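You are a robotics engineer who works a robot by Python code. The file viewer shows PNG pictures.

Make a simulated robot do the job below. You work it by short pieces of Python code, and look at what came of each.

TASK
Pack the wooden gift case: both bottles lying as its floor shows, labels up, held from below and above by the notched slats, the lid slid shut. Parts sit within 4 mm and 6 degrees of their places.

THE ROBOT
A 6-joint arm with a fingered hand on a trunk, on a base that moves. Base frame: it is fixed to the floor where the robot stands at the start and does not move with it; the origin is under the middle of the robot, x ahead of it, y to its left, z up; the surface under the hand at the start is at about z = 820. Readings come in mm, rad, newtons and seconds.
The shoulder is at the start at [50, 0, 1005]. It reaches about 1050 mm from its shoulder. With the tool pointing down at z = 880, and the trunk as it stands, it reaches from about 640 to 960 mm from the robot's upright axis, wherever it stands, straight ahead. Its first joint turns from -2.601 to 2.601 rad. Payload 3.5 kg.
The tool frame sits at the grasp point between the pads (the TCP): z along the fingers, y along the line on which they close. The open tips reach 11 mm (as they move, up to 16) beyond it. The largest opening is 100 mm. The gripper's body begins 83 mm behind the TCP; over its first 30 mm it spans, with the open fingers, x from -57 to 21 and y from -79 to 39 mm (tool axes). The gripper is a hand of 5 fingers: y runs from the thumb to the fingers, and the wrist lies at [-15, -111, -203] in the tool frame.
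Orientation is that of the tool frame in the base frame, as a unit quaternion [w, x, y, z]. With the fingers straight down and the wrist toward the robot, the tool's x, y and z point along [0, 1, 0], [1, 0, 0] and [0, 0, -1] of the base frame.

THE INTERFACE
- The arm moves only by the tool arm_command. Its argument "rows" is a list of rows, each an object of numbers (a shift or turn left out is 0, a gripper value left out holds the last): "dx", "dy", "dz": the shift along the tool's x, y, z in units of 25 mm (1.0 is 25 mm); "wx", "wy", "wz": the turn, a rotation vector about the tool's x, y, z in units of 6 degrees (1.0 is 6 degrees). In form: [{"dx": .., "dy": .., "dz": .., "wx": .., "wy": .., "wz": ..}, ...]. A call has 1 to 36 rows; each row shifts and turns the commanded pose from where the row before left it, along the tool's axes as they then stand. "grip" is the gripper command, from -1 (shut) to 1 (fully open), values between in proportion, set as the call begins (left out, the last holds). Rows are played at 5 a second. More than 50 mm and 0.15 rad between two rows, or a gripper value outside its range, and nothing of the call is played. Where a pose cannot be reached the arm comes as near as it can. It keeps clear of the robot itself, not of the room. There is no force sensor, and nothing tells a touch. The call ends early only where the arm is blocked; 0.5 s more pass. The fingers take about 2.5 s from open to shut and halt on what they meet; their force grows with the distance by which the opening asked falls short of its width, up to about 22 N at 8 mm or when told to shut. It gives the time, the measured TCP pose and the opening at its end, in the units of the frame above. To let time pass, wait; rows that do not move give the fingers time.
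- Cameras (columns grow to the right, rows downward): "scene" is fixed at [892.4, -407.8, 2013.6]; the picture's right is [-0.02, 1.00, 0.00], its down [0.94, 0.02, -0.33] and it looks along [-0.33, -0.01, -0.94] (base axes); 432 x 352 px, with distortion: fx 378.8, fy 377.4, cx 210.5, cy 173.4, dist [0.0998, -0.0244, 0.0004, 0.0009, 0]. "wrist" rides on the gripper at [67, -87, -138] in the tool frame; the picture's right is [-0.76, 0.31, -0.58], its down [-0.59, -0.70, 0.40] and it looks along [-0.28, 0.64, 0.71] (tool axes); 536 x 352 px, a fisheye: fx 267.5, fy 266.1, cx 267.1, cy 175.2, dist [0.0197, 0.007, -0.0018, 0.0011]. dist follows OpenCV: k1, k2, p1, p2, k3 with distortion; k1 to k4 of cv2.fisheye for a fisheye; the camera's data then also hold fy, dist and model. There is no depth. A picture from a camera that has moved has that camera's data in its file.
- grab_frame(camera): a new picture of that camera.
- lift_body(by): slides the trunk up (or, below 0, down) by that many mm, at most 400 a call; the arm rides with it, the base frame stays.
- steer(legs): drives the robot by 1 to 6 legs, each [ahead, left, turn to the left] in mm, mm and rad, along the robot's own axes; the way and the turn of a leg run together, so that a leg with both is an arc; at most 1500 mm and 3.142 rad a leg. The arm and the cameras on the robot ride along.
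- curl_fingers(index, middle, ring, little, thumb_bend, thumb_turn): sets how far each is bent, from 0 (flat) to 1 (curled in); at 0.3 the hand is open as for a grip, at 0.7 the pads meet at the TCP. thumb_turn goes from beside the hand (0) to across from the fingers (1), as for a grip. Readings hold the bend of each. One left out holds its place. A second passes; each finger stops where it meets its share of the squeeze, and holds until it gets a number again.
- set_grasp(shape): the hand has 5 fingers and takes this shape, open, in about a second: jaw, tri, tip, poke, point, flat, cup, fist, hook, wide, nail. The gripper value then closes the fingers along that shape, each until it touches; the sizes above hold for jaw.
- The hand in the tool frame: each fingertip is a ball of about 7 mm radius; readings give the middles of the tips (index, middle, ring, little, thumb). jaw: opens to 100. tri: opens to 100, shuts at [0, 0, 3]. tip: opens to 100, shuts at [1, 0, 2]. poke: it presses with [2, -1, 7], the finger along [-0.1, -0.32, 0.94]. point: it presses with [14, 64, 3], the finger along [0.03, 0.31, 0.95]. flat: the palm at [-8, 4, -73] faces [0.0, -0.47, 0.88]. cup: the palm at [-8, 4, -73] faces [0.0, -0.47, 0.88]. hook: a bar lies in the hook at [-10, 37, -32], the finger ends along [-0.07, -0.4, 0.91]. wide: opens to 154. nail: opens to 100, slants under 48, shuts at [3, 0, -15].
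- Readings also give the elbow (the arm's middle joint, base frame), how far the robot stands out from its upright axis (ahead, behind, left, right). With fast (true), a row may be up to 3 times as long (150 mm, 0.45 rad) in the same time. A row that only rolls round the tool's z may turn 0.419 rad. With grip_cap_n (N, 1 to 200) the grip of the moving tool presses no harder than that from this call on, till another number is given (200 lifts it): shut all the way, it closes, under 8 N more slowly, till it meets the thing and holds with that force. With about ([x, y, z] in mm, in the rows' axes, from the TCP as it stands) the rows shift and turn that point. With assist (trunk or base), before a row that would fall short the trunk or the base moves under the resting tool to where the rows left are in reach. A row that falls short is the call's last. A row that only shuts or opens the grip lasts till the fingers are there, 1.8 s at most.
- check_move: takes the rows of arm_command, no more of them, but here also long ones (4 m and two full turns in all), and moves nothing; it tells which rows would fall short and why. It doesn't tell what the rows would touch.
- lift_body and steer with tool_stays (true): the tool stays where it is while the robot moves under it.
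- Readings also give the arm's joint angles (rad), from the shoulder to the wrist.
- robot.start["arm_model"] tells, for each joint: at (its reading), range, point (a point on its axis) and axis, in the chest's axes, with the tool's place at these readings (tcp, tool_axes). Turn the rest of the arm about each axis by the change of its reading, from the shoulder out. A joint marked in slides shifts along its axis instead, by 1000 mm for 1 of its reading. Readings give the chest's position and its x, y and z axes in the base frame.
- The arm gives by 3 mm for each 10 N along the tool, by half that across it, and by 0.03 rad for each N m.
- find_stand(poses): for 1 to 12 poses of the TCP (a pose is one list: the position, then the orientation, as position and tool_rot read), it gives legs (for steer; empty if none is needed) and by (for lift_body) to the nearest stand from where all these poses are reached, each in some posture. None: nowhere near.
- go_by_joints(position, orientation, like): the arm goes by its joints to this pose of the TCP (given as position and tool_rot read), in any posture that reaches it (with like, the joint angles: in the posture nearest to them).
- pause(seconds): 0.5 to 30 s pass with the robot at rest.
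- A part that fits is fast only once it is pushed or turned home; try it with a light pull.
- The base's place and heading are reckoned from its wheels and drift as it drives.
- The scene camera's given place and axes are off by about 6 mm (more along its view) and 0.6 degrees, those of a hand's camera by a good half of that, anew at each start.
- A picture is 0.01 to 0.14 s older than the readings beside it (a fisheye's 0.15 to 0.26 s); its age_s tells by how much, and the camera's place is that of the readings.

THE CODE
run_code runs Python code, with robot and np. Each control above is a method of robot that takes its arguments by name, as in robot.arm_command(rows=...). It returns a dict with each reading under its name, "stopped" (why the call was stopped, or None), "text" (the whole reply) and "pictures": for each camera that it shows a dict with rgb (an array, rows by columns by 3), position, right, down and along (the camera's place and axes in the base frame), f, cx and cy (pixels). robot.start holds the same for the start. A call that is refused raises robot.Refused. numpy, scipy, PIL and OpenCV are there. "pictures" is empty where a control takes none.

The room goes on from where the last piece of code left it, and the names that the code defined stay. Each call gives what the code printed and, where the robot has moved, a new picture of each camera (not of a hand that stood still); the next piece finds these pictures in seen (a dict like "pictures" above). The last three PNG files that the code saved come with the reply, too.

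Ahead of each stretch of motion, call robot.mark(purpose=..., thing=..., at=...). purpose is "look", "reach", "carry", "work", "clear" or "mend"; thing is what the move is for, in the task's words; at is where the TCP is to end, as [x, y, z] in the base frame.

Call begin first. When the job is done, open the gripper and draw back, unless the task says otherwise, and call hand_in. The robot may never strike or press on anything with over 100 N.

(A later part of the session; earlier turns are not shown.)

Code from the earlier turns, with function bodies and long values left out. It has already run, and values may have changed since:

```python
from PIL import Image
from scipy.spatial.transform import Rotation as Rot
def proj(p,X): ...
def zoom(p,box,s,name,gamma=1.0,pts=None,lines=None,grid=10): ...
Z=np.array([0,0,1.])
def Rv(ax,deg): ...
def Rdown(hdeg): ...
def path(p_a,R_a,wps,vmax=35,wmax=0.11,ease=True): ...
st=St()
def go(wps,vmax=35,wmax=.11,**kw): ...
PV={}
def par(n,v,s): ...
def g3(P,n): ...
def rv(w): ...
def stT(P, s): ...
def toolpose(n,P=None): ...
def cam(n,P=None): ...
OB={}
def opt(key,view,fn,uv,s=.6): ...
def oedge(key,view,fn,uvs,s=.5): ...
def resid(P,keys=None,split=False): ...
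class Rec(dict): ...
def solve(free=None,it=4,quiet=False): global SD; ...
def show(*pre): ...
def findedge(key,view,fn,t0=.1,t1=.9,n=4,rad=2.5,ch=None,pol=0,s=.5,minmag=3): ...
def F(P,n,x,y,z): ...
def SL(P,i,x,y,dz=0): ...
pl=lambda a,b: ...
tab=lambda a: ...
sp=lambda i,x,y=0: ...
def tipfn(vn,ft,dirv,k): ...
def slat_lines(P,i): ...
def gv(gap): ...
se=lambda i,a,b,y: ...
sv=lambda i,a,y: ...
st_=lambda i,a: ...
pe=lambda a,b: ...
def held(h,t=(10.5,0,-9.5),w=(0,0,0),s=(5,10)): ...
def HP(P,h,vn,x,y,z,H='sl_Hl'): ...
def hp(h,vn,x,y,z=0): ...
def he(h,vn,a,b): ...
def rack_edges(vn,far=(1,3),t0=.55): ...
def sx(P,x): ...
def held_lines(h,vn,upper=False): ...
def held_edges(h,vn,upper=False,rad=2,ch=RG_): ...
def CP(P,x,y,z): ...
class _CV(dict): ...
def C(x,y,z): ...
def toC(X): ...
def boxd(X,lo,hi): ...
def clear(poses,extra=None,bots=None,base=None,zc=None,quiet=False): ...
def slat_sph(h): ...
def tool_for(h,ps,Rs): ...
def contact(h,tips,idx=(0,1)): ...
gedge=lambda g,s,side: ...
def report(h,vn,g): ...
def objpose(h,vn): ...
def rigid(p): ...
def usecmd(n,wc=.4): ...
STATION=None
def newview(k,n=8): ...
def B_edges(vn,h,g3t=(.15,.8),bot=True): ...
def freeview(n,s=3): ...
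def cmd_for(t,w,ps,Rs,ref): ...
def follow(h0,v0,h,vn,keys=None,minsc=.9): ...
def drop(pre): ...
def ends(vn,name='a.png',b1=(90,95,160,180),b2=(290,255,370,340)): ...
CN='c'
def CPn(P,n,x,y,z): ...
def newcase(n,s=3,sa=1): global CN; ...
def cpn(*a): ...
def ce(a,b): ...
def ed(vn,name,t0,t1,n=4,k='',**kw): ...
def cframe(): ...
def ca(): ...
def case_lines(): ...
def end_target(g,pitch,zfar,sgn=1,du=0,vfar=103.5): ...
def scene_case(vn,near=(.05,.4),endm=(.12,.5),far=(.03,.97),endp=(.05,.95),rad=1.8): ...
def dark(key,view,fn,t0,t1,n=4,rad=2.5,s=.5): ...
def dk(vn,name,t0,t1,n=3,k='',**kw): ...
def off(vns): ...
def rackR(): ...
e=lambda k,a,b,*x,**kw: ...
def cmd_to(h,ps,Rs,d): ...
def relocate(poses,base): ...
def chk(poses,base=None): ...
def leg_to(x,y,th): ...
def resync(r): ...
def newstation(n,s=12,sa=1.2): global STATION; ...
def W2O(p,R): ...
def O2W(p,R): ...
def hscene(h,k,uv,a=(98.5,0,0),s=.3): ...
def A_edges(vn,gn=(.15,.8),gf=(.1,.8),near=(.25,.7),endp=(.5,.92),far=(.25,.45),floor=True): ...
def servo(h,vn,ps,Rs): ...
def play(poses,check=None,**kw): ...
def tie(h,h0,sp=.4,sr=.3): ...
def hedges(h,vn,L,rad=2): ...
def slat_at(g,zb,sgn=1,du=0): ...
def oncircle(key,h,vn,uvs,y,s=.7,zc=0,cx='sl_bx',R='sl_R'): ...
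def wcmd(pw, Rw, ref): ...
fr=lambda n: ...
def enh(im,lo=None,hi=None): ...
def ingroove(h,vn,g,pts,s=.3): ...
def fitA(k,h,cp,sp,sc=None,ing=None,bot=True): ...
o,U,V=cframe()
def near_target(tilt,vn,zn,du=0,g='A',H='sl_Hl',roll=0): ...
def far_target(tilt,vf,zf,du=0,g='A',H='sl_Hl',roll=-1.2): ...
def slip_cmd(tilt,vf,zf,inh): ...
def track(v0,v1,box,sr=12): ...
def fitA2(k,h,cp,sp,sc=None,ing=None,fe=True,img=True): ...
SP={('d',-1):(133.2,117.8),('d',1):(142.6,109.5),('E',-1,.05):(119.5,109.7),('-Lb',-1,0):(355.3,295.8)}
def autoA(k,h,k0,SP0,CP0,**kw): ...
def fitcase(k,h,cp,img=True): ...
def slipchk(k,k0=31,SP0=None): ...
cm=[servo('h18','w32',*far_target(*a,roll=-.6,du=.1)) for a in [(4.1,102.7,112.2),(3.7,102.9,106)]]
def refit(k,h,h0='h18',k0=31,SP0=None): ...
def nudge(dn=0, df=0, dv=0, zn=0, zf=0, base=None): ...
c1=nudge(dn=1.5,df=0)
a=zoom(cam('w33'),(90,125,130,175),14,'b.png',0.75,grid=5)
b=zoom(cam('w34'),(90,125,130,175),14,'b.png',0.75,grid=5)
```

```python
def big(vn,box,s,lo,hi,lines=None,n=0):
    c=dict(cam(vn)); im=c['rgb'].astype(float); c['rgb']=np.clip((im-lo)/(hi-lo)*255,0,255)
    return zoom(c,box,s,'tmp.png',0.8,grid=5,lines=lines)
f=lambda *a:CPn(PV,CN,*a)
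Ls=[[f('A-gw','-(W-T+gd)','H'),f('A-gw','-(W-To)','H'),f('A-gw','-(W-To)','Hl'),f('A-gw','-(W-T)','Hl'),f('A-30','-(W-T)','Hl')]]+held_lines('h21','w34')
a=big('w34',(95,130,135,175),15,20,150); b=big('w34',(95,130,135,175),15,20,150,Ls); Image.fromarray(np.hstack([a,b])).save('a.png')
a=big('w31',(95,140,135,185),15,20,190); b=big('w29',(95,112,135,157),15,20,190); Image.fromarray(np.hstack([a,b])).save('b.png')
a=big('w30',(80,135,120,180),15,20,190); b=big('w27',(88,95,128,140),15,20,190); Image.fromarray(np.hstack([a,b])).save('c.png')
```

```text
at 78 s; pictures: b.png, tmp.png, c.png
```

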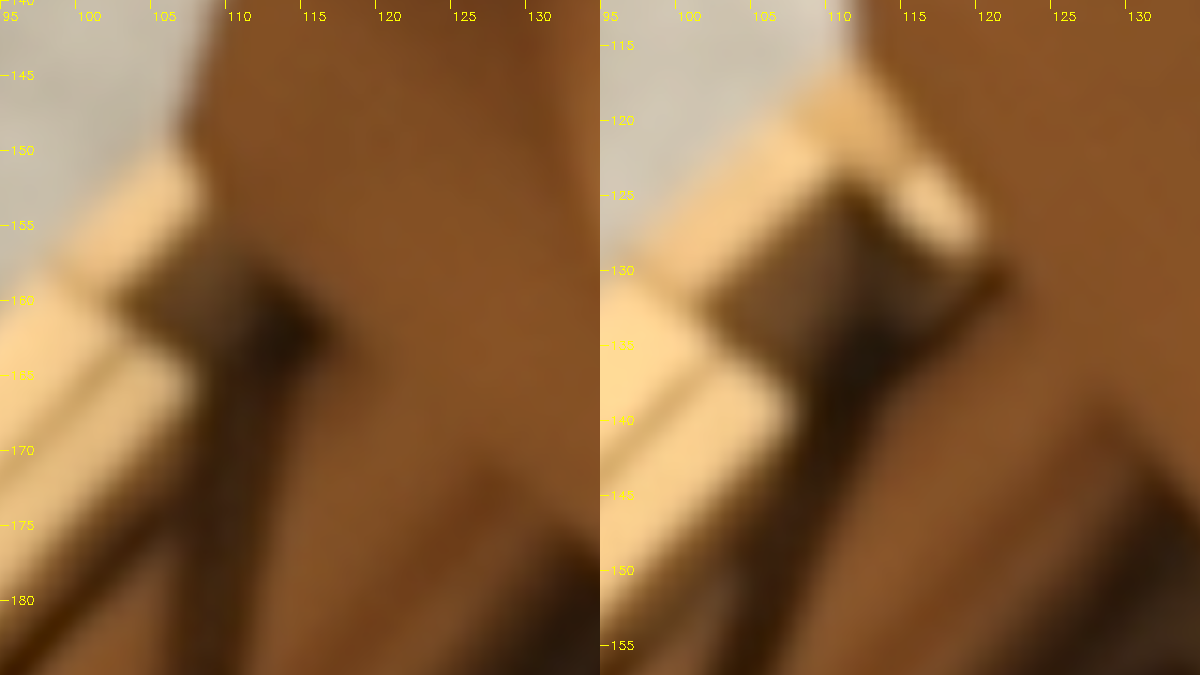

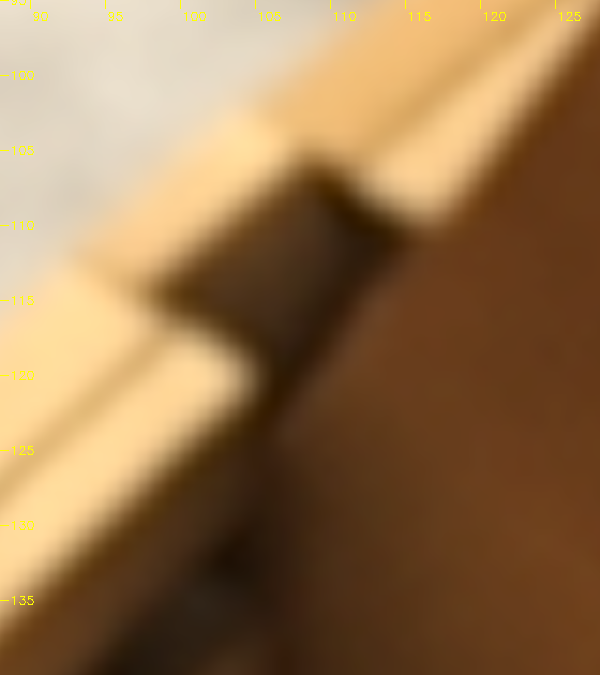

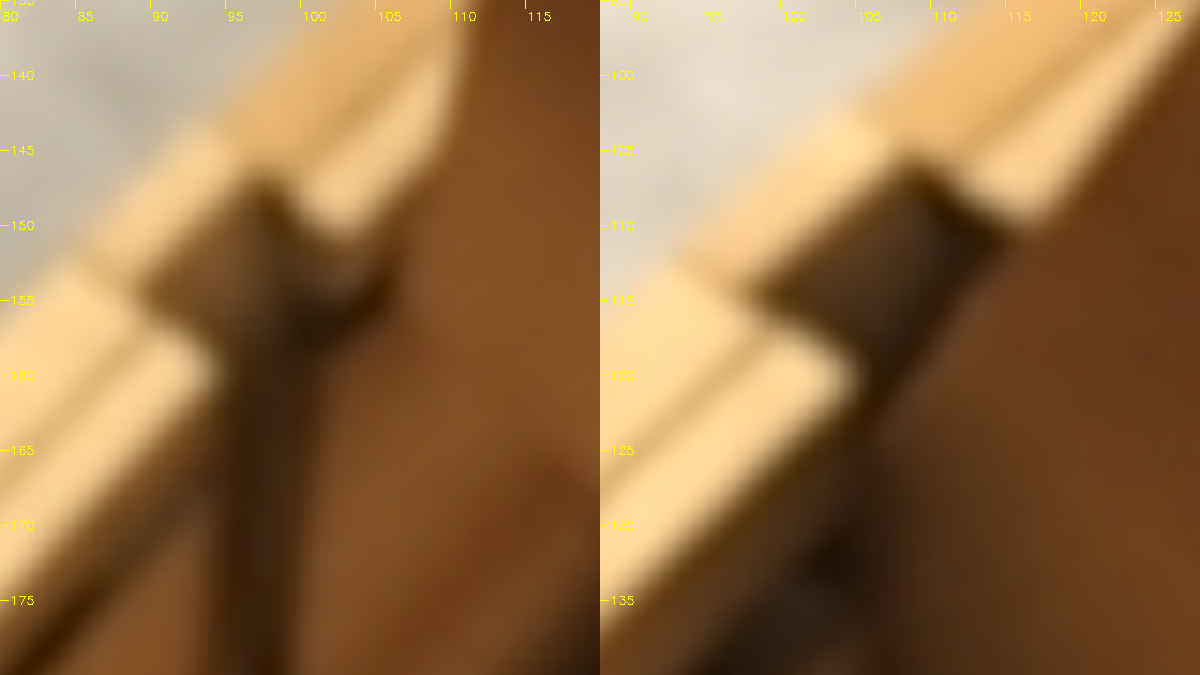

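View a.png

```text
The path a.png is not an absolute path, it should start with `/`. Maybe you meant /a.png?
```

```python
import os
print(os.getcwd())
a=big('w34',(95,130,135,175),15,20,150); b=big('w34',(95,130,135,175),15,20,150,Ls); Image.fromarray(np.hstack([a,b])).save('a.png')
```

```text
/workdir/runs/start0
at 78 s; pictures: tmp.png, a.png
```

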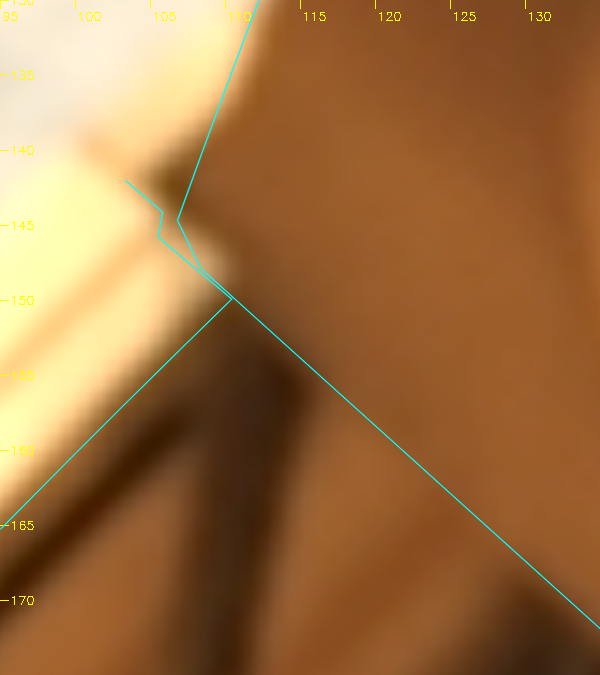

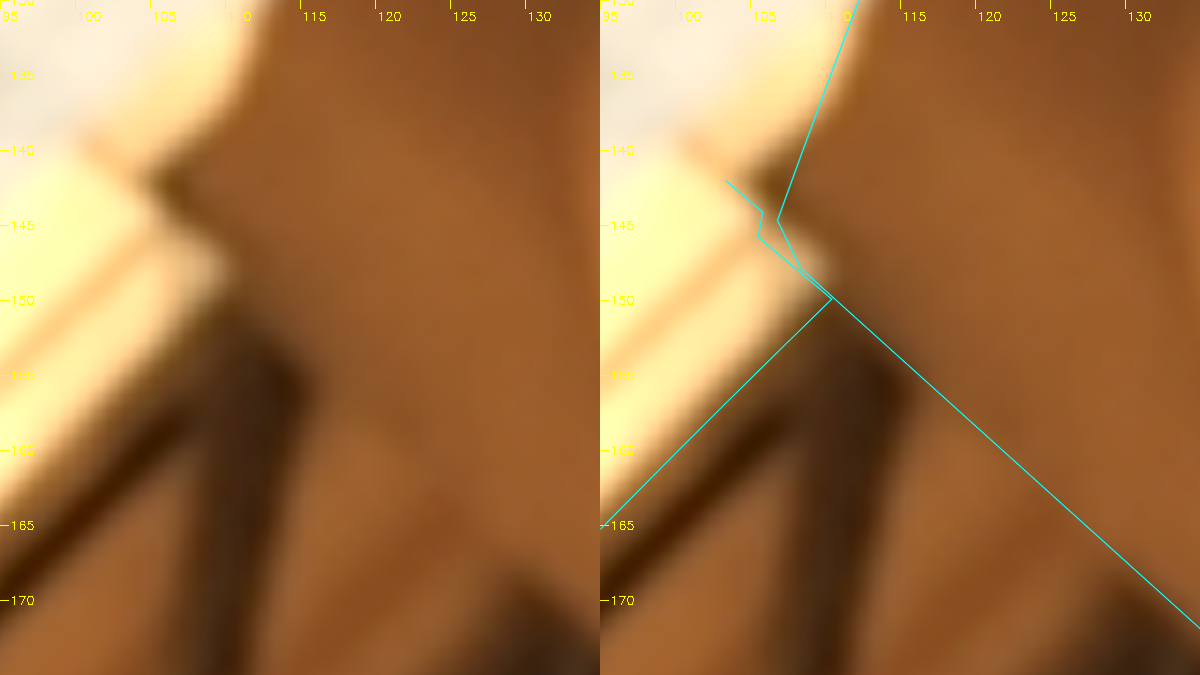

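```python
c1=nudge(zf=3,dv=.4); c2=nudge(zf=4.5,dv=1.4)
robot.mark(purpose='mend',thing='lower notched slat',at=[float(x) for x in c2[0]])
play([c1,c2])
newview(35); fitcase(35,'h18',{},img=False); refit(35,'h22')
a=big('w34',(95,125,135,170),15,20,180); b=big('w35',(95,125,135,170),15,20,180); Image.fromarray(np.hstack([a,b])).save('a.png')
```

```text
t 78.4 stopped None pos [ 527.5 -480.2  970.4] err [-0.48  1.04  0.23] rot err deg [ 0.19  0.24 -0.1 ] gap 6.0
 q [0.607, 1.518, 0.0, 0.058, 0.642, -1.344, -1.351] chest [-66.3, -640.4, 1199.9] base [-68.8, -641.2, 0.633]
 tips [[5.3, 11.5, 3.9], [-13.3, 10.5, 5.2], [-22.2, -21.4, -51.8], [-33.2, -19.6, -55.1], [-0.1, -8.6, 2.3]] bend [0.67, 0.65, 1.0, 1.0, 0.7, 1.0]
[3, 3, 4, 4, 3, 0]
c4_x=480.24±0.06  c4_y=-579.17±0.05  c4_a=-19.36±0.03  w35tx=-1.24±0.21  w35wx=0.04±0.11  w35ty=0.35±0.31  w35wy=0.09±0.10  w35tz=-1.44±0.31  w35wz=0.01±0.09
('E', 0, 1) [  -0.03 -103.22  119.7 ]
('-E', 0, 1) [ -0.26 103.56 109.54]
('E', 0, 0) [   0.4  -100.76  169.84]
('-E', 0, 0) [  0.17 106.02 159.68]
slat rot vs seated (U,V,Z) [ 2.81 -0.49 -0.05] tool [ 99.74  12.39 149.72]
('d', -1) (0.5, -0.5, 1.0); ('d', 1) (0.25, -1.25, 0.76); ('E', -1, 0.05) (0.25, -0.75, 1.0); ('-Lb', -1, 0) (-1.0, 0.0, 0.99); ('c', -1) (0.25, 0.5, 1.0); ('c', 1) (0.5, 0.25, 0.99); 
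change t [-0.25 -0.14 -0.12] w [-0.52  0.7  -0.17]
('E', 0, 1) [  -0.06 -103.51  121.13]
('-E', 0, 1) [  0.38 103.12 108.4 ]
('E', 0, 0) [  -0.07 -100.43  171.24]
('-E', 0, 0) [  0.37 106.21 158.51]
slat rot vs seated (U,V,Z) [3.53 0.01 0.12]
at 78 s; pictures: scene, wrist, tmp.png, a.png
```

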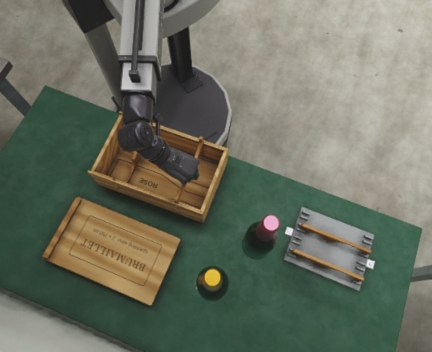

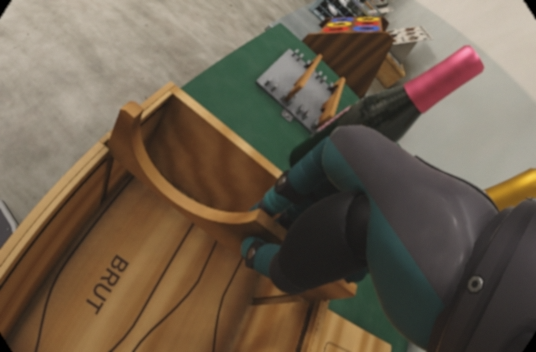

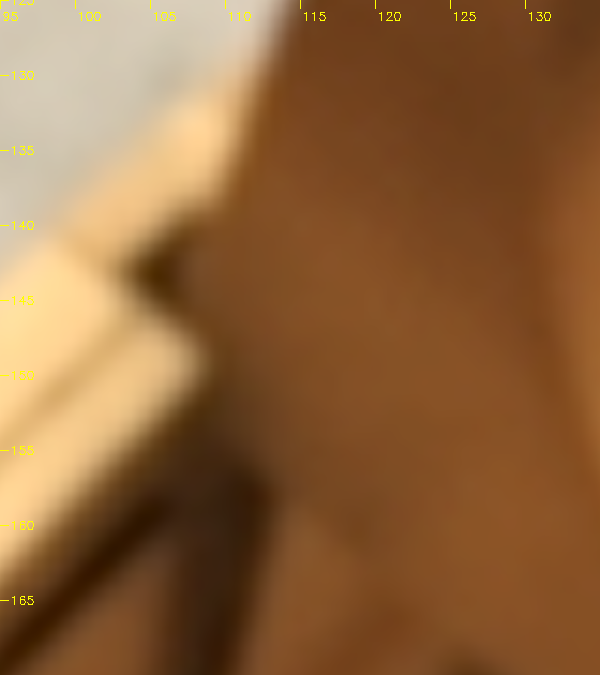

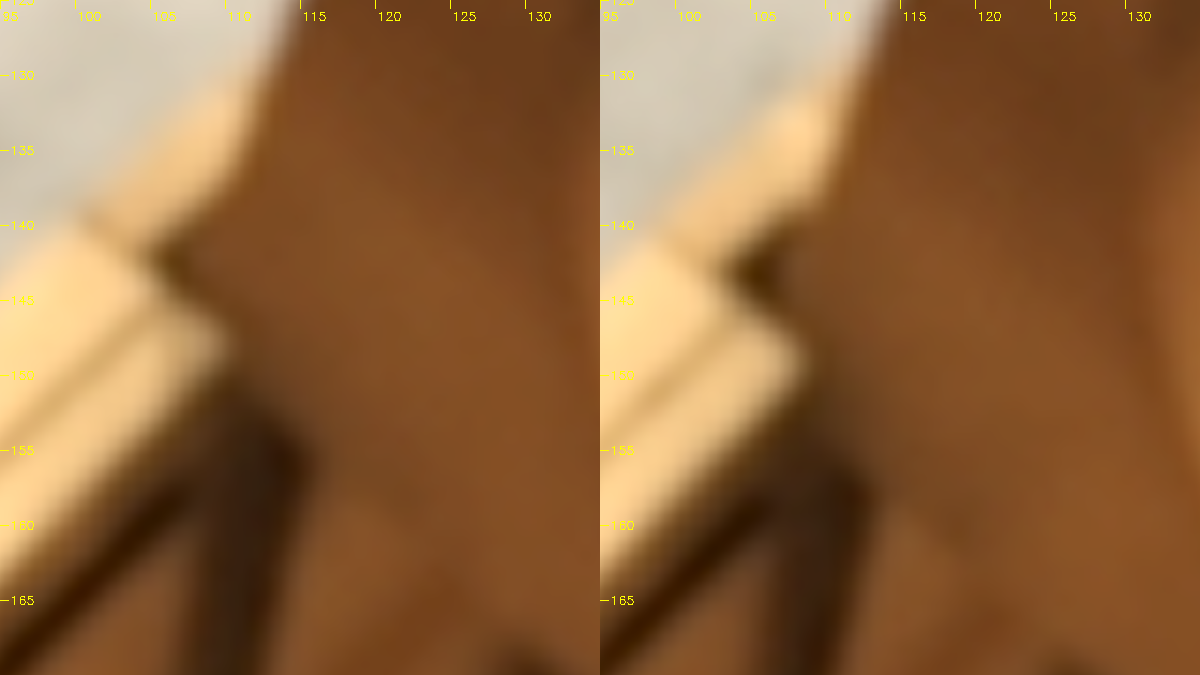

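```python
cm=[servo('h22','w35',*near_target(t,v,z,roll=0,du=0)) for t,v,z in [(1.8,-103.1,113.5),(0.3,-103.1,105)]]
robot.mark(purpose='mend',thing='lower notched slat',at=[float(x) for x in cm[-1][0]])
go(cm,vmax=3,wmax=.015)
newview(36); fitcase(36,'h22',{},img=True); refit(36,'h23')
```

```text
t 79.8 stopped None pos [ 526.  -480.8  960.9] err [-0.61  0.17  0.38] rot err deg [0.09 0.1  0.  ] gap 6.0
 q [0.602, 1.501, 0.0, 0.047, 0.632, -1.281, -1.391] chest [-66.1, -640.2, 1199.9] base [-68.8, -641.2, 0.633]
 tips [[5.3, 11.5, 3.9], [-13.3, 10.5, 5.2], [-22.2, -21.4, -51.8], [-33.2, -19.6, -55.1], [-0.1, -8.6, 2.3]] bend [0.67, 0.65, 1.0, 1.0, 0.7, 1.0]
[0, 3, 4, 4, 0, 1]
c4_x=480.26±0.06  c4_y=-579.19±0.05  c4_a=-19.35±0.03  w36tx=-1.81±0.44  w36wx=0.07±0.11  w36ty=1.23±0.33  w36wy=0.14±0.11  w36tz=0.47±0.38  w36wz=-0.09±0.10
('E', 0, 1) [   0.03 -102.75  105.99]
('-E', 0, 1) [  0.29 104.27 105.4 ]
('E', 0, 0) [   0.12 -102.61  156.2 ]
('-E', 0, 0) [  0.38 104.41 155.61]
slat rot vs seated (U,V,Z) [ 0.16 -0.1   0.07] tool [ 99.8   11.27 141.33]
('d', -1) (-1.25, 0.75, 1.0); ('d', 1) (-1.75, -6.0, 0.51); ('E', -1, 0.05) (-0.75, 0.75, 0.99); ('-Lb', -1, 0) (0.75, 0.5, 0.98); ('c', -1) (-1.0, -0.25, 1.0); ('c', 1) (-0.75, -0.25, 0.99); 
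change t [ 0.53 -0.21  0.07] w [-1.06 -0.84  0.31]
('E', 0, 1) [   1.3  -102.15  103.03]
('-E', 0, 1) [ -0.16 104.81 107.95]
('E', 0, 0) [   0.88 -103.35  153.22]
('-E', 0, 0) [ -0.58 103.61 158.14]
slat rot vs seated (U,V,Z) [-1.36  0.49 -0.4 ]
at 80 s; pictures: scene, wrist, a.png
```

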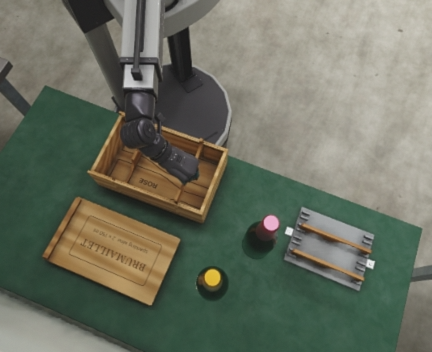

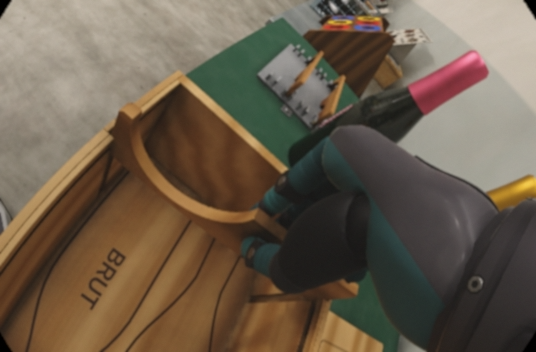

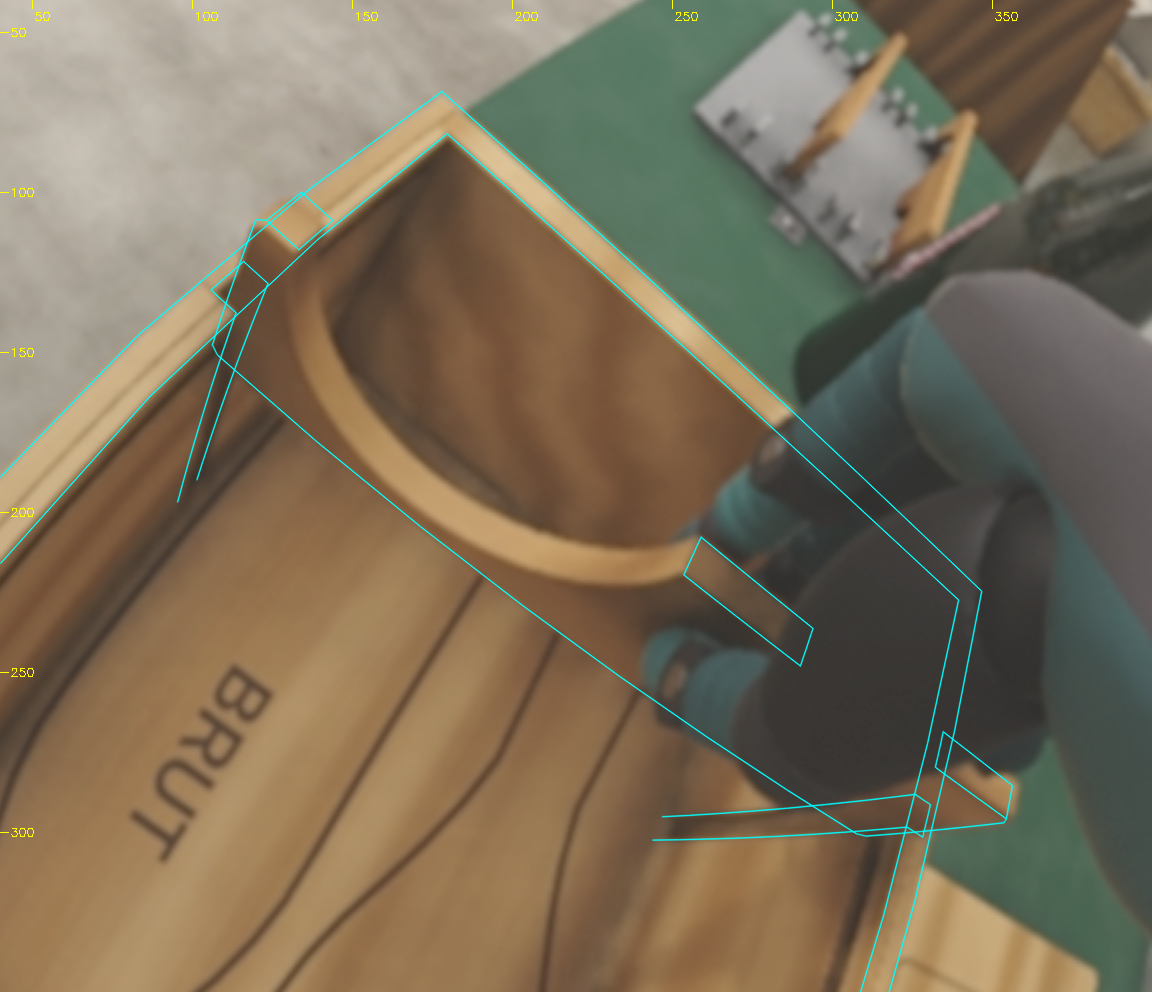

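```python
c1=nudge(dv=-.8,dn=-.3); c2=nudge(dv=-.8,dn=-.3,zn=-9,zf=-11)
robot.mark(purpose='mend',thing='lower notched slat',at=[float(x) for x in c2[0]])
play([c1]+path(*c1,[c2],3.5,.02))
newview(37); fitcase(37,'h18',{},img=False); refit(37,'h24')
```

```text
t 81.4 stopped None pos [ 525.3 -482.1  950.6] err [-0.51 -1.26  0.19] rot err deg [ 0.07 -0.1   0.04] gap 6.0
 q [0.602, 1.48, 0.0, 0.047, 0.635, -1.269, -1.4] chest [-66.1, -640.3, 1199.9] base [-68.8, -641.2, 0.633]
 tips [[5.3, 11.5, 3.9], [-13.3, 10.5, 5.2], [-22.2, -21.4, -51.8], [-33.2, -19.6, -55.1], [-0.1, -8.6, 2.3]] bend [0.67, 0.65, 1.0, 1.0, 0.7, 1.0]
[3, 3, 4, 4, 2, 1]
c4_x=480.26±0.06  c4_y=-579.20±0.04  c4_a=-19.36±0.03  w37tx=-1.12±0.18  w37wx=0.04±0.11  w37ty=1.56±0.28  w37wy=0.02±0.10  w37tz=-1.06±0.24  w37wz=0.06±0.09
('E', 0, 1) [  -0.81 -102.95   93.57]
('-E', 0, 1) [ -0.42 104.08  94.86]
('E', 0, 0) [  -0.27 -103.26  143.77]
('-E', 0, 0) [  0.12 103.76 145.07]
slat rot vs seated (U,V,Z) [-0.36 -0.62  0.11] tool [ 99.38  10.83 129.94]
('d', -1) (0.75, -0.75, 1.0); ('d', 1) (-5.25, -8.0, 0.32); ('E', -1, 0.05) (0.5, -1.0, 0.98); ('-Lb', -1, 0) (-0.5, 0.5, 0.99); ('c', -1) (-0.25, 0.0, 0.99); ('c', 1) (0.25, 0.0, 0.99); 
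change t [ 0.01 -0.03 -0.06] w [-0.47  0.23  0.25]
('E', 0, 1) [  -0.   -103.16   94.05]
('-E', 0, 1) [ -0.48 103.86  94.48]
('E', 0, 0) [   0.13 -103.27  144.26]
('-E', 0, 0) [ -0.34 103.76 144.69]
slat rot vs seated (U,V,Z) [-0.12 -0.15 -0.13]
at 81 s; pictures: scene, wrist
```

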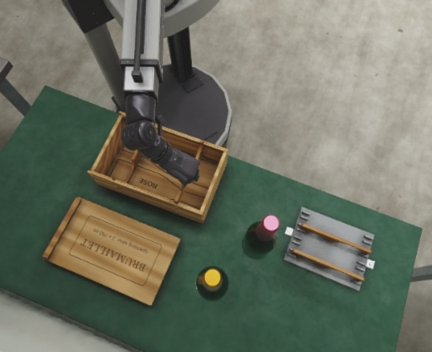

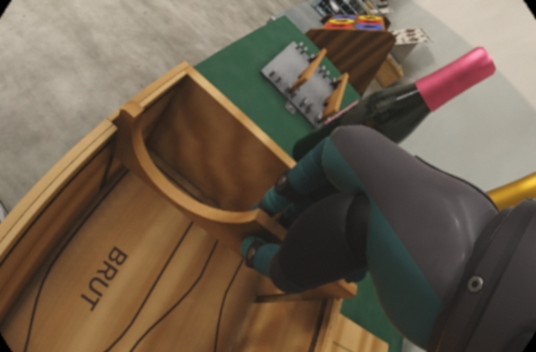

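```python
robot.mark(purpose='mend',thing='lower notched slat',at=[float(x) for x in st.cp-87*Z])
k=37; zleft=94.2-7.3
for step in (22,30,zleft-52-1):
    c=nudge(zn=-step,zf=-step,dn=.2,df=.2); play(path(st.cp,st.cR,[c],7,.02),check=False)
    k+=1; newview(k)
    d=track('w31','w%d'%k,(126,112,140,126),10); d2=track('w31','w%d'%k,(247,208,270,228),10); print(k,d,d2)
    if np.hypot(*d[:2])>3 or d[2]<.7: break
fitcase(k,'h18',{},img=True); refit(k,'h25')
```

```text
t 82.8 stopped None pos [ 525.3 -481.   927.8] err [-0.57 -0.35 -0.61] rot err deg [ 0.07 -0.1   0.04] gap 6.3
 q [0.599, 1.44, 0.0, 0.049, 0.644, -1.236, -1.424] chest [-66.0, -640.5, 1199.9] base [-68.8, -641.2, 0.633]
 tips [[5.3, 11.5, 3.9], [-13.3, 10.5, 5.2], [-22.2, -21.4, -51.8], [-33.2, -19.6, -55.1], [-1.1, -8.5, 2.8]] bend [0.67, 0.65, 1.0, 1.0, 0.7, 1.0]
38 (3.75, -2.75, 0.98) (1.75, 0.75, 0.98)
[3, 3, 4, 4, 2, 1]
c4_x=480.27±0.05  c4_y=-579.21±0.04  c4_a=-19.36±0.02  w38tx=-0.80±0.17  w38wx=0.01±0.11  w38ty=1.27±0.32  w38wy=0.00±0.10  w38tz=0.92±0.22  w38wz=0.01±0.09
('E', 0, 1) [   0.37 -103.19   73.43]
('-E', 0, 1) [  0.43 103.83  74.7 ]
('E', 0, 0) [   0.88 -103.5   123.64]
('-E', 0, 0) [  0.94 103.52 124.91]
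slat rot vs seated (U,V,Z) [-0.35 -0.58  0.02] tool [100.35  10.58 109.79]
('d', -1) (3.75, -2.75, 0.98); ('d', 1) (-8.0, -2.25, 0.49); ('E', -1, 0.05) (-5.5, 6.25, 0.8); ('-Lb', -1, 0) (7.75, -6.75, 0.57); ('c', -1) (2.0, 0.5, 1.0); ('c', 1) (2.0, 0.75, 0.97); 
change t [-1.09  0.08 -0.36] w [0.13 1.82 0.29]
('E', 0, 1) [   0.87 -103.68   77.14]
('-E', 0, 1) [ -0.12 103.28  71.86]
('E', 0, 0) [   1.52 -102.39  127.33]
('-E', 0, 0) [  0.53 104.56 122.05]
slat rot vs seated (U,V,Z) [ 1.46 -0.74 -0.27]
at 83 s; pictures: scene, wrist, a.png
```

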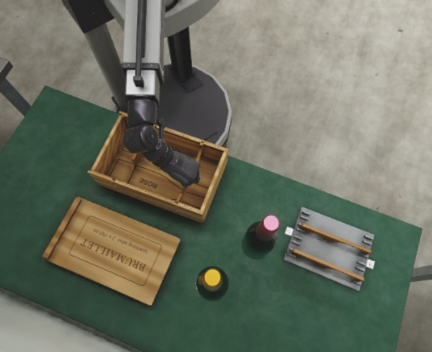

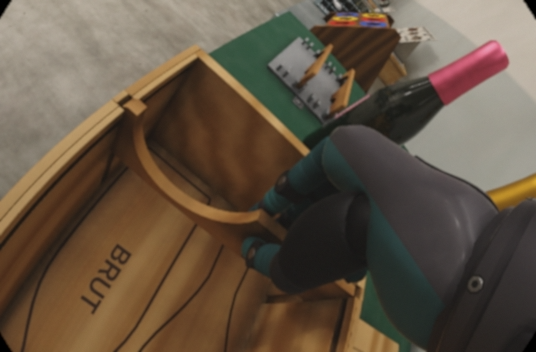

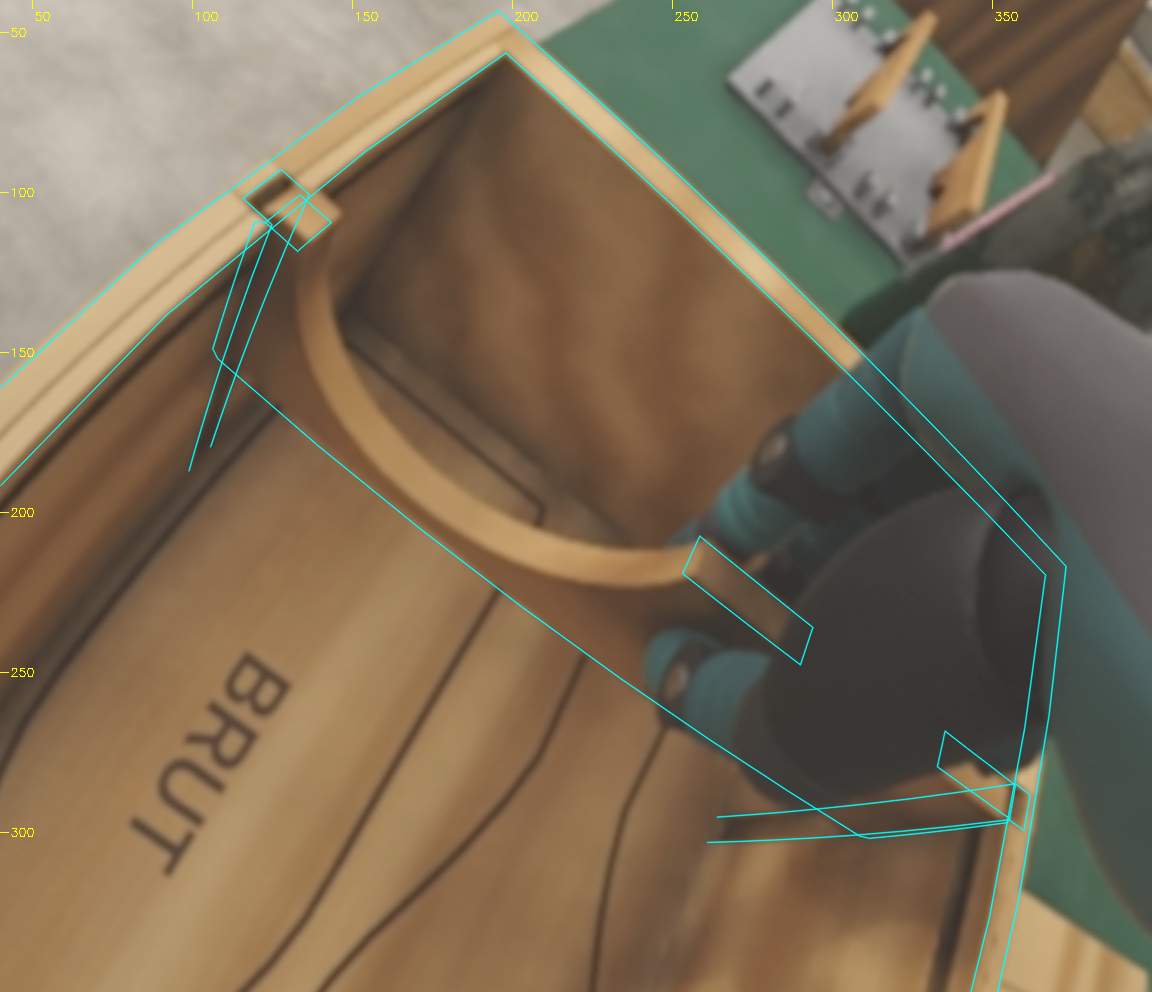

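```python
def slip(k):
    d=track('w31','w%d'%k,(128,112,141,128),10); return (d[0]*.8-d[1]*.6)/2.5,d
zleft=73.7-7.3; e=1.8; tot=0
for step in (16,22,zleft-38-1):
    dv=float(np.clip(.3*e,-.6,.6)); t=float(np.clip(e,-2,2))*1.5 if abs(e)>.8 else 0
    c0=nudge(dv=dv,zn=-t*1.1-1,zf=t*.9-1); c=nudge(zn=-step+1,zf=-step+1,base=c0); play([c0]+path(*c0,[c],6,.02),check=False)
    k+=1; newview(k); e0=e; e,d=slip(k); print(k,'slip',e,d)
    if abs(e)>2.6 or d[2]<.7: break
fitcase(k,'h18',{},img=True)
```

```text
t 84.3 stopped None pos [ 524.8 -481.7  912.3] err [-1.59 -0.88 -0.14] rot err deg [0.06 0.35 0.03] gap 6.3
 q [0.597, 1.408, 0.0, 0.049, 0.646, -1.194, -1.452] chest [-66.2, -640.4, 1199.9] base [-68.8, -641.2, 0.633]
 tips [[5.3, 11.5, 3.9], [-13.3, 10.5, 5.2], [-22.2, -21.4, -51.8], [-33.2, -19.6, -55.1], [-0.1, -9.4, 3.2]] bend [0.67, 0.65, 1.0, 1.0, 0.7, 1.0]
39 slip 1.56 (3.0, -2.5, 0.88)
t 86.0 stopped None pos [ 526.1 -481.1  891. ] err [-0.73 -0.13  0.54] rot err deg [ 0.12 -0.11  0.01] gap 6.3
 q [0.593, 1.368, 0.0, 0.047, 0.653, -1.138, -1.492] chest [-66.1, -640.4, 1199.9] base [-68.8, -641.2, 0.633]
 tips [[5.3, 11.5, 3.9], [-13.3, 10.5, 5.2], [-22.2, -21.4, -51.8], [-33.2, -19.6, -55.1], [-0.1, -9.4, 3.2]] bend [0.67, 0.65, 1.0, 1.0, 0.7, 1.0]
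40 slip 1.9 (3.5, -3.25, 0.75)
t 87.7 stopped None pos [ 528.2 -479.5  864.3] err [0.83 1.65 1.21] rot err deg [-0.02  0.08 -0.14] gap 6.3
 q [0.59, 1.314, 0.0, 0.051, 0.67, -1.073, -1.541] chest [-66.2, -640.4, 1199.9] base [-68.8, -641.2, 0.633]
 tips [[5.3, 11.5, 3.9], [-13.3, 10.5, 5.2], [-22.2, -21.4, -51.8], [-33.2, -19.6, -55.1], [-0.1, -9.4, 3.2]] bend [0.67, 0.65, 1.0, 1.0, 0.7, 1.0]
41 slip 0.15999999999999978 (-7.0, -10.0, 0.65)
[0, 0, 1, 0, 0, 0]
c4_x=480.27±0.05  c4_y=-579.22±0.04  c4_a=-19.36±0.02  w41tx=0.21±0.79  w41wx=0.02±0.12  w41ty=1.13±0.32  w41wy=0.01±0.12  w41tz=1.00±0.38  w41wz=0.02±0.12
('E', 0, 1) [  1.95 -97.03   0.44]
('-E', 0, 1) [  1.6  109.35  16.76]
('E', 0, 0) [   2.49 -100.99   50.49]
('-E', 0, 0) [  2.14 105.39  66.8 ]
slat rot vs seated (U,V,Z) [-4.52 -0.61 -0.12] tool [101.73  13.8   44.97]
at 88 s; pictures: scene, wrist, a.png
```

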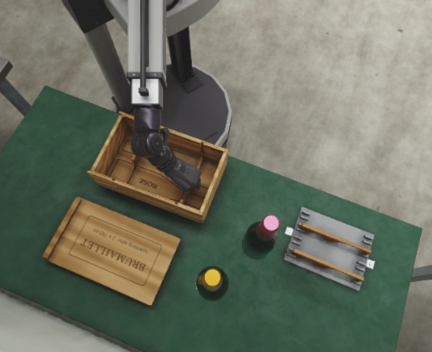

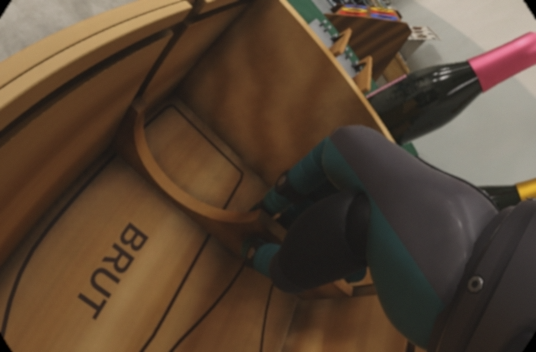

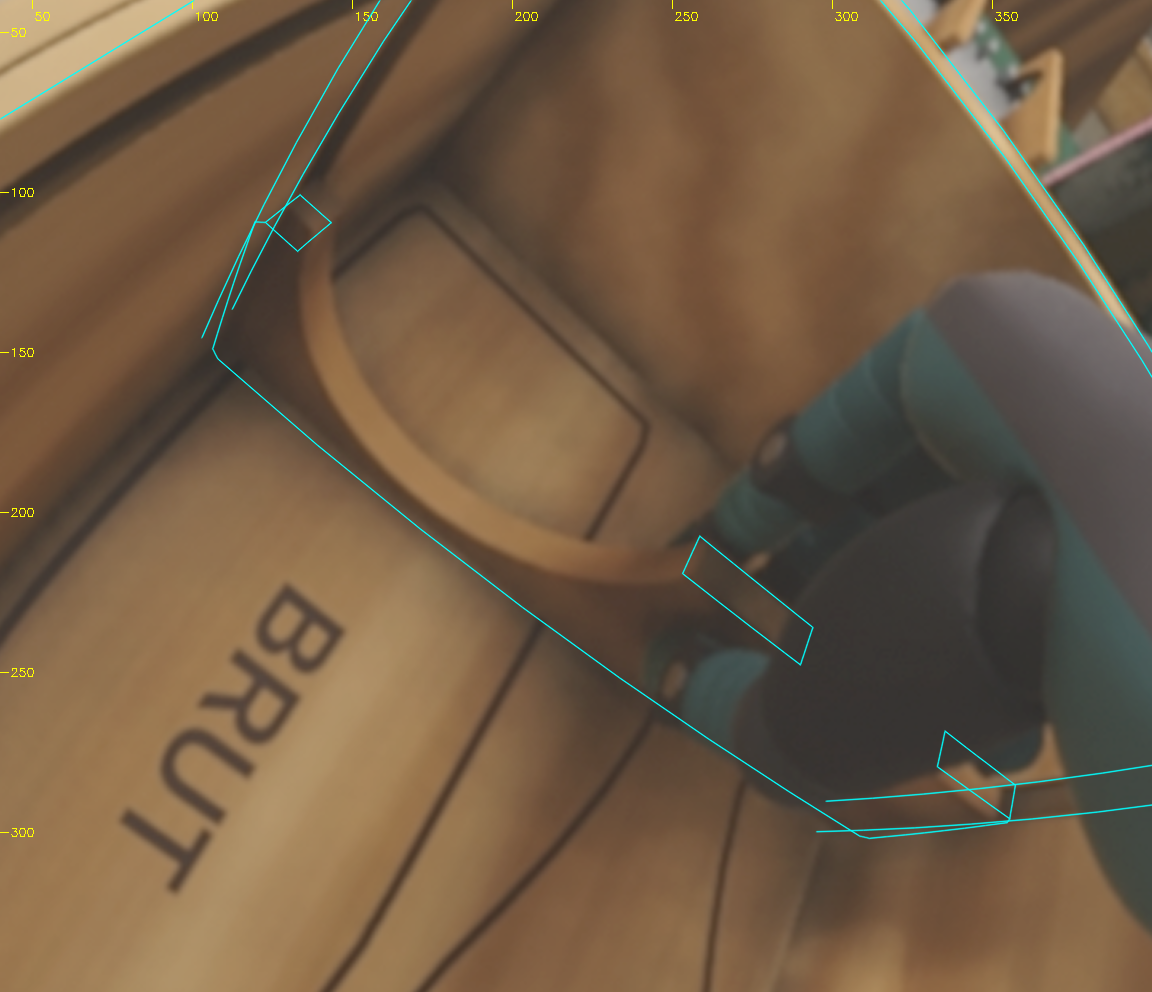

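```python
drop('w41'); freeview('w41')
opt('c41_a','w41',cpn('bo+bl','-bv-br','F'),(171,103.3),1); opt('c41_b','w41',cpn('bo+bl','-bv+br','F'),(242.5,173),1)
solve(lambda n:n.startswith('w41'),quiet=True,it=2)
print([len(dk('w41',nm,a,b,rad=3.5)) for nm,a,b in (('bO',.55,.95),('bI',.65,.95),('bB',.1,.9))],len(ed('w41','endpi',.55,.85,rad=4)),len(ed('w41','neari',.3,.45,rad=5)))
solve(lambda n:n.startswith('w41'),quiet=True,it=3); show('w41'); print(toC(toolpose('w41')[0]))
a=big('w41',(105,85,165,165),10,10,110); b=big('w41',(310,260,370,340),10,10,150); Image.fromarray(np.hstack([a,b])).save('b.png')
p,R=slat_at('A',PV['c_F'],-1); tp,tR=toolpose('w41'); held('h26',tR.T@(p-tp),np.degrees(Rot.from_matrix(tR.T@R).as_rotvec())); show('h26')
zoom(cam('w41'),(40,40,400,350),3.2,'a.png',0.55,lines=held_lines('h26','w41')+case_lines(),grid=50)
```

```text
[3, 3, 3] 4 0
w41tx=-2.78±0.22  w41wx=0.04±0.11  w41ty=0.34±0.42  w41wy=0.05±0.12  w41tz=1.82±0.24  w41wz=0.01±0.11
[100.02  11.21  45.79]
h26tx=9.65±0.00  h26wx=0.58±0.00  h26ty=1.45±0.00  h26wy=7.01±0.00  h26tz=-12.99±0.00  h26wz=2.37±0.00
at 88 s; pictures: tmp.png, b.png, a.png
```

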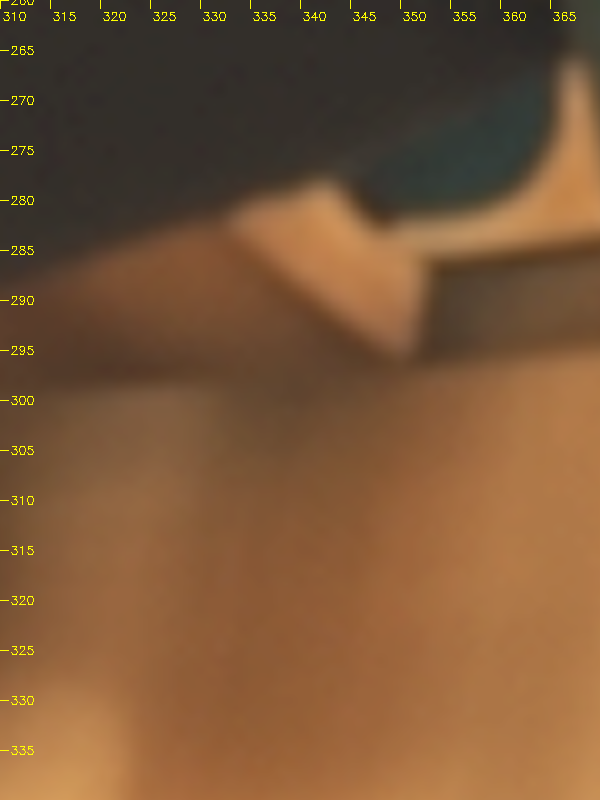

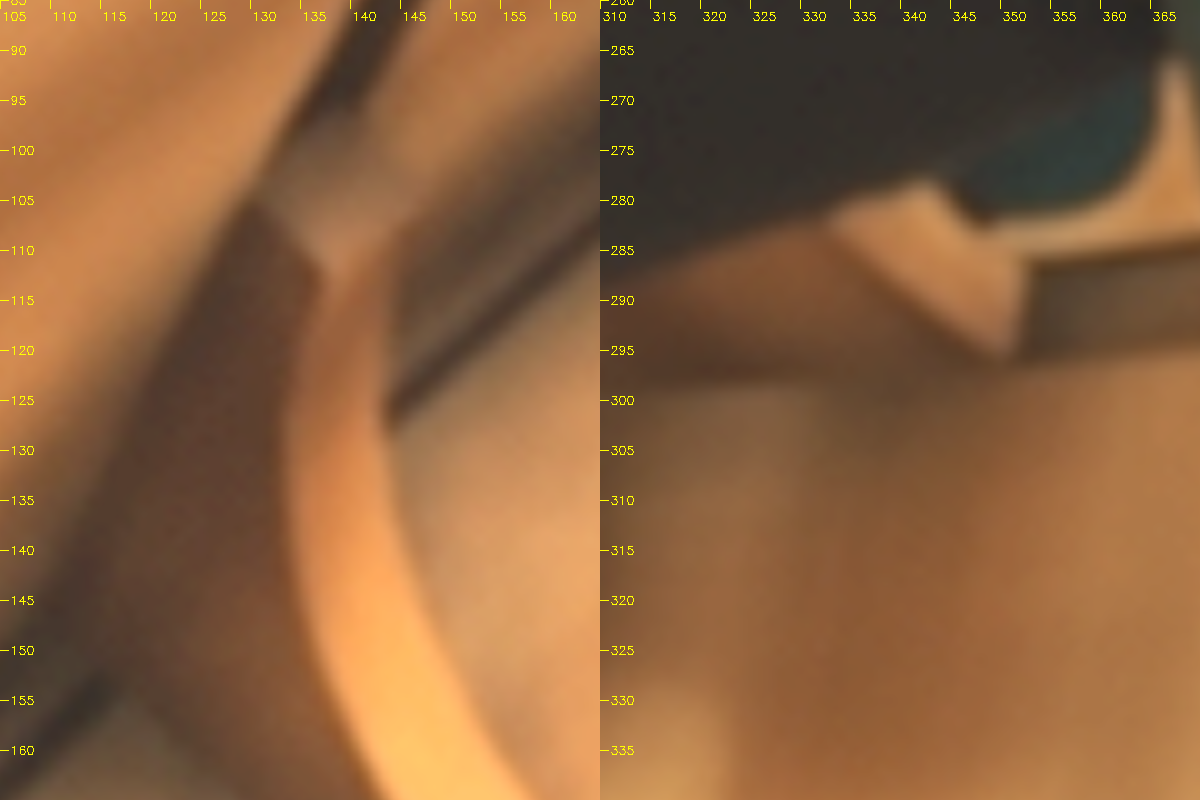

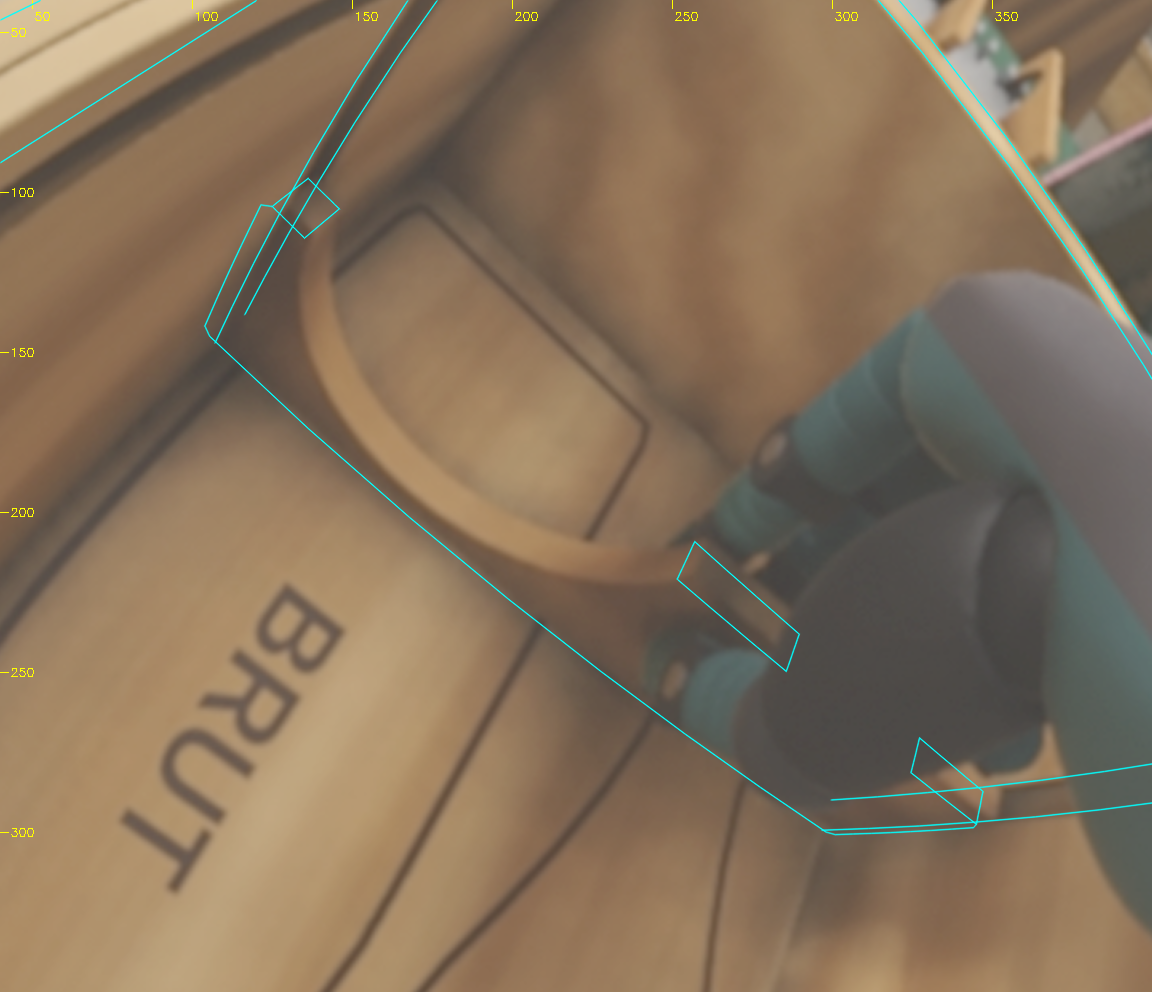

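```python
c=nudge(zn=1,zf=-8.5,dv=-.6)
robot.mark(purpose='mend',thing='lower notched slat',at=[float(x) for x in c[0]])
play(path(st.cp,st.cR,[c],2,.02),check=False)
newview(42); freeview('w42')
for kk in 'xyz': PV['w42t'+kk]=0
def fitlow(vn):
    for it,rad in enumerate((6,3)):
        print([len(dk(vn,nm,a,b,rad=rad)) for nm,a,b in (('bO',.55,.95),('bI',.65,.95),('bB',.1,.9))],len(ed(vn,'endpi',.55,.85,rad=4)))
        solve(lambda n:n.startswith(vn),quiet=True,it=2)
    show(vn); print(toC(toolpose(vn)[0]))
fitlow('w42')
p,R=slat_at('A',PV['c_F'],-1); tp,tR=toolpose('w42'); held('h26',tR.T@(p-tp),np.degrees(Rot.from_matrix(tR.T@R).as_rotvec())); show('h26')
zoom(cam('w42'),(40,40,400,350),3.2,'a.png',0.55,lines=held_lines('h26','w42')+case_lines(),grid=50)
```

```text
t 89.2 stopped None pos [ 526.1 -479.8  861.2] err [-0.7   1.16  2.38] rot err deg [ 0.16 -0.12 -0.1 ] gap 6.6
 q [0.595, 1.314, 0.0, 0.058, 0.67, -1.108, -1.52] chest [-66.5, -640.5, 1199.9] base [-68.8, -641.2, 0.633]
 tips [[7.2, 10.9, 2.9], [-13.3, 10.5, 5.2], [-22.2, -21.4, -51.8], [-33.2, -19.6, -55.1], [-1.5, -8.6, 3.3]] bend [0.68, 0.66, 1.0, 1.0, 0.7, 1.0]
[3, 3, 3] 4
[3, 3, 3] 4
w42tx=-1.05±0.22  w42wx=0.03±0.11  w42ty=1.04±0.44  w42wy=-0.02±0.12  w42tz=-0.61±0.24  w42wz=-0.01±0.12
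[100.23  10.71  40.83]
h26tx=9.28±0.00  h26wx=0.66±0.00  h26ty=1.29±0.00  h26wy=4.65±0.00  h26tz=-17.49±0.00  h26wz=2.34±0.00
at 89 s; pictures: scene, wrist, a.png
```

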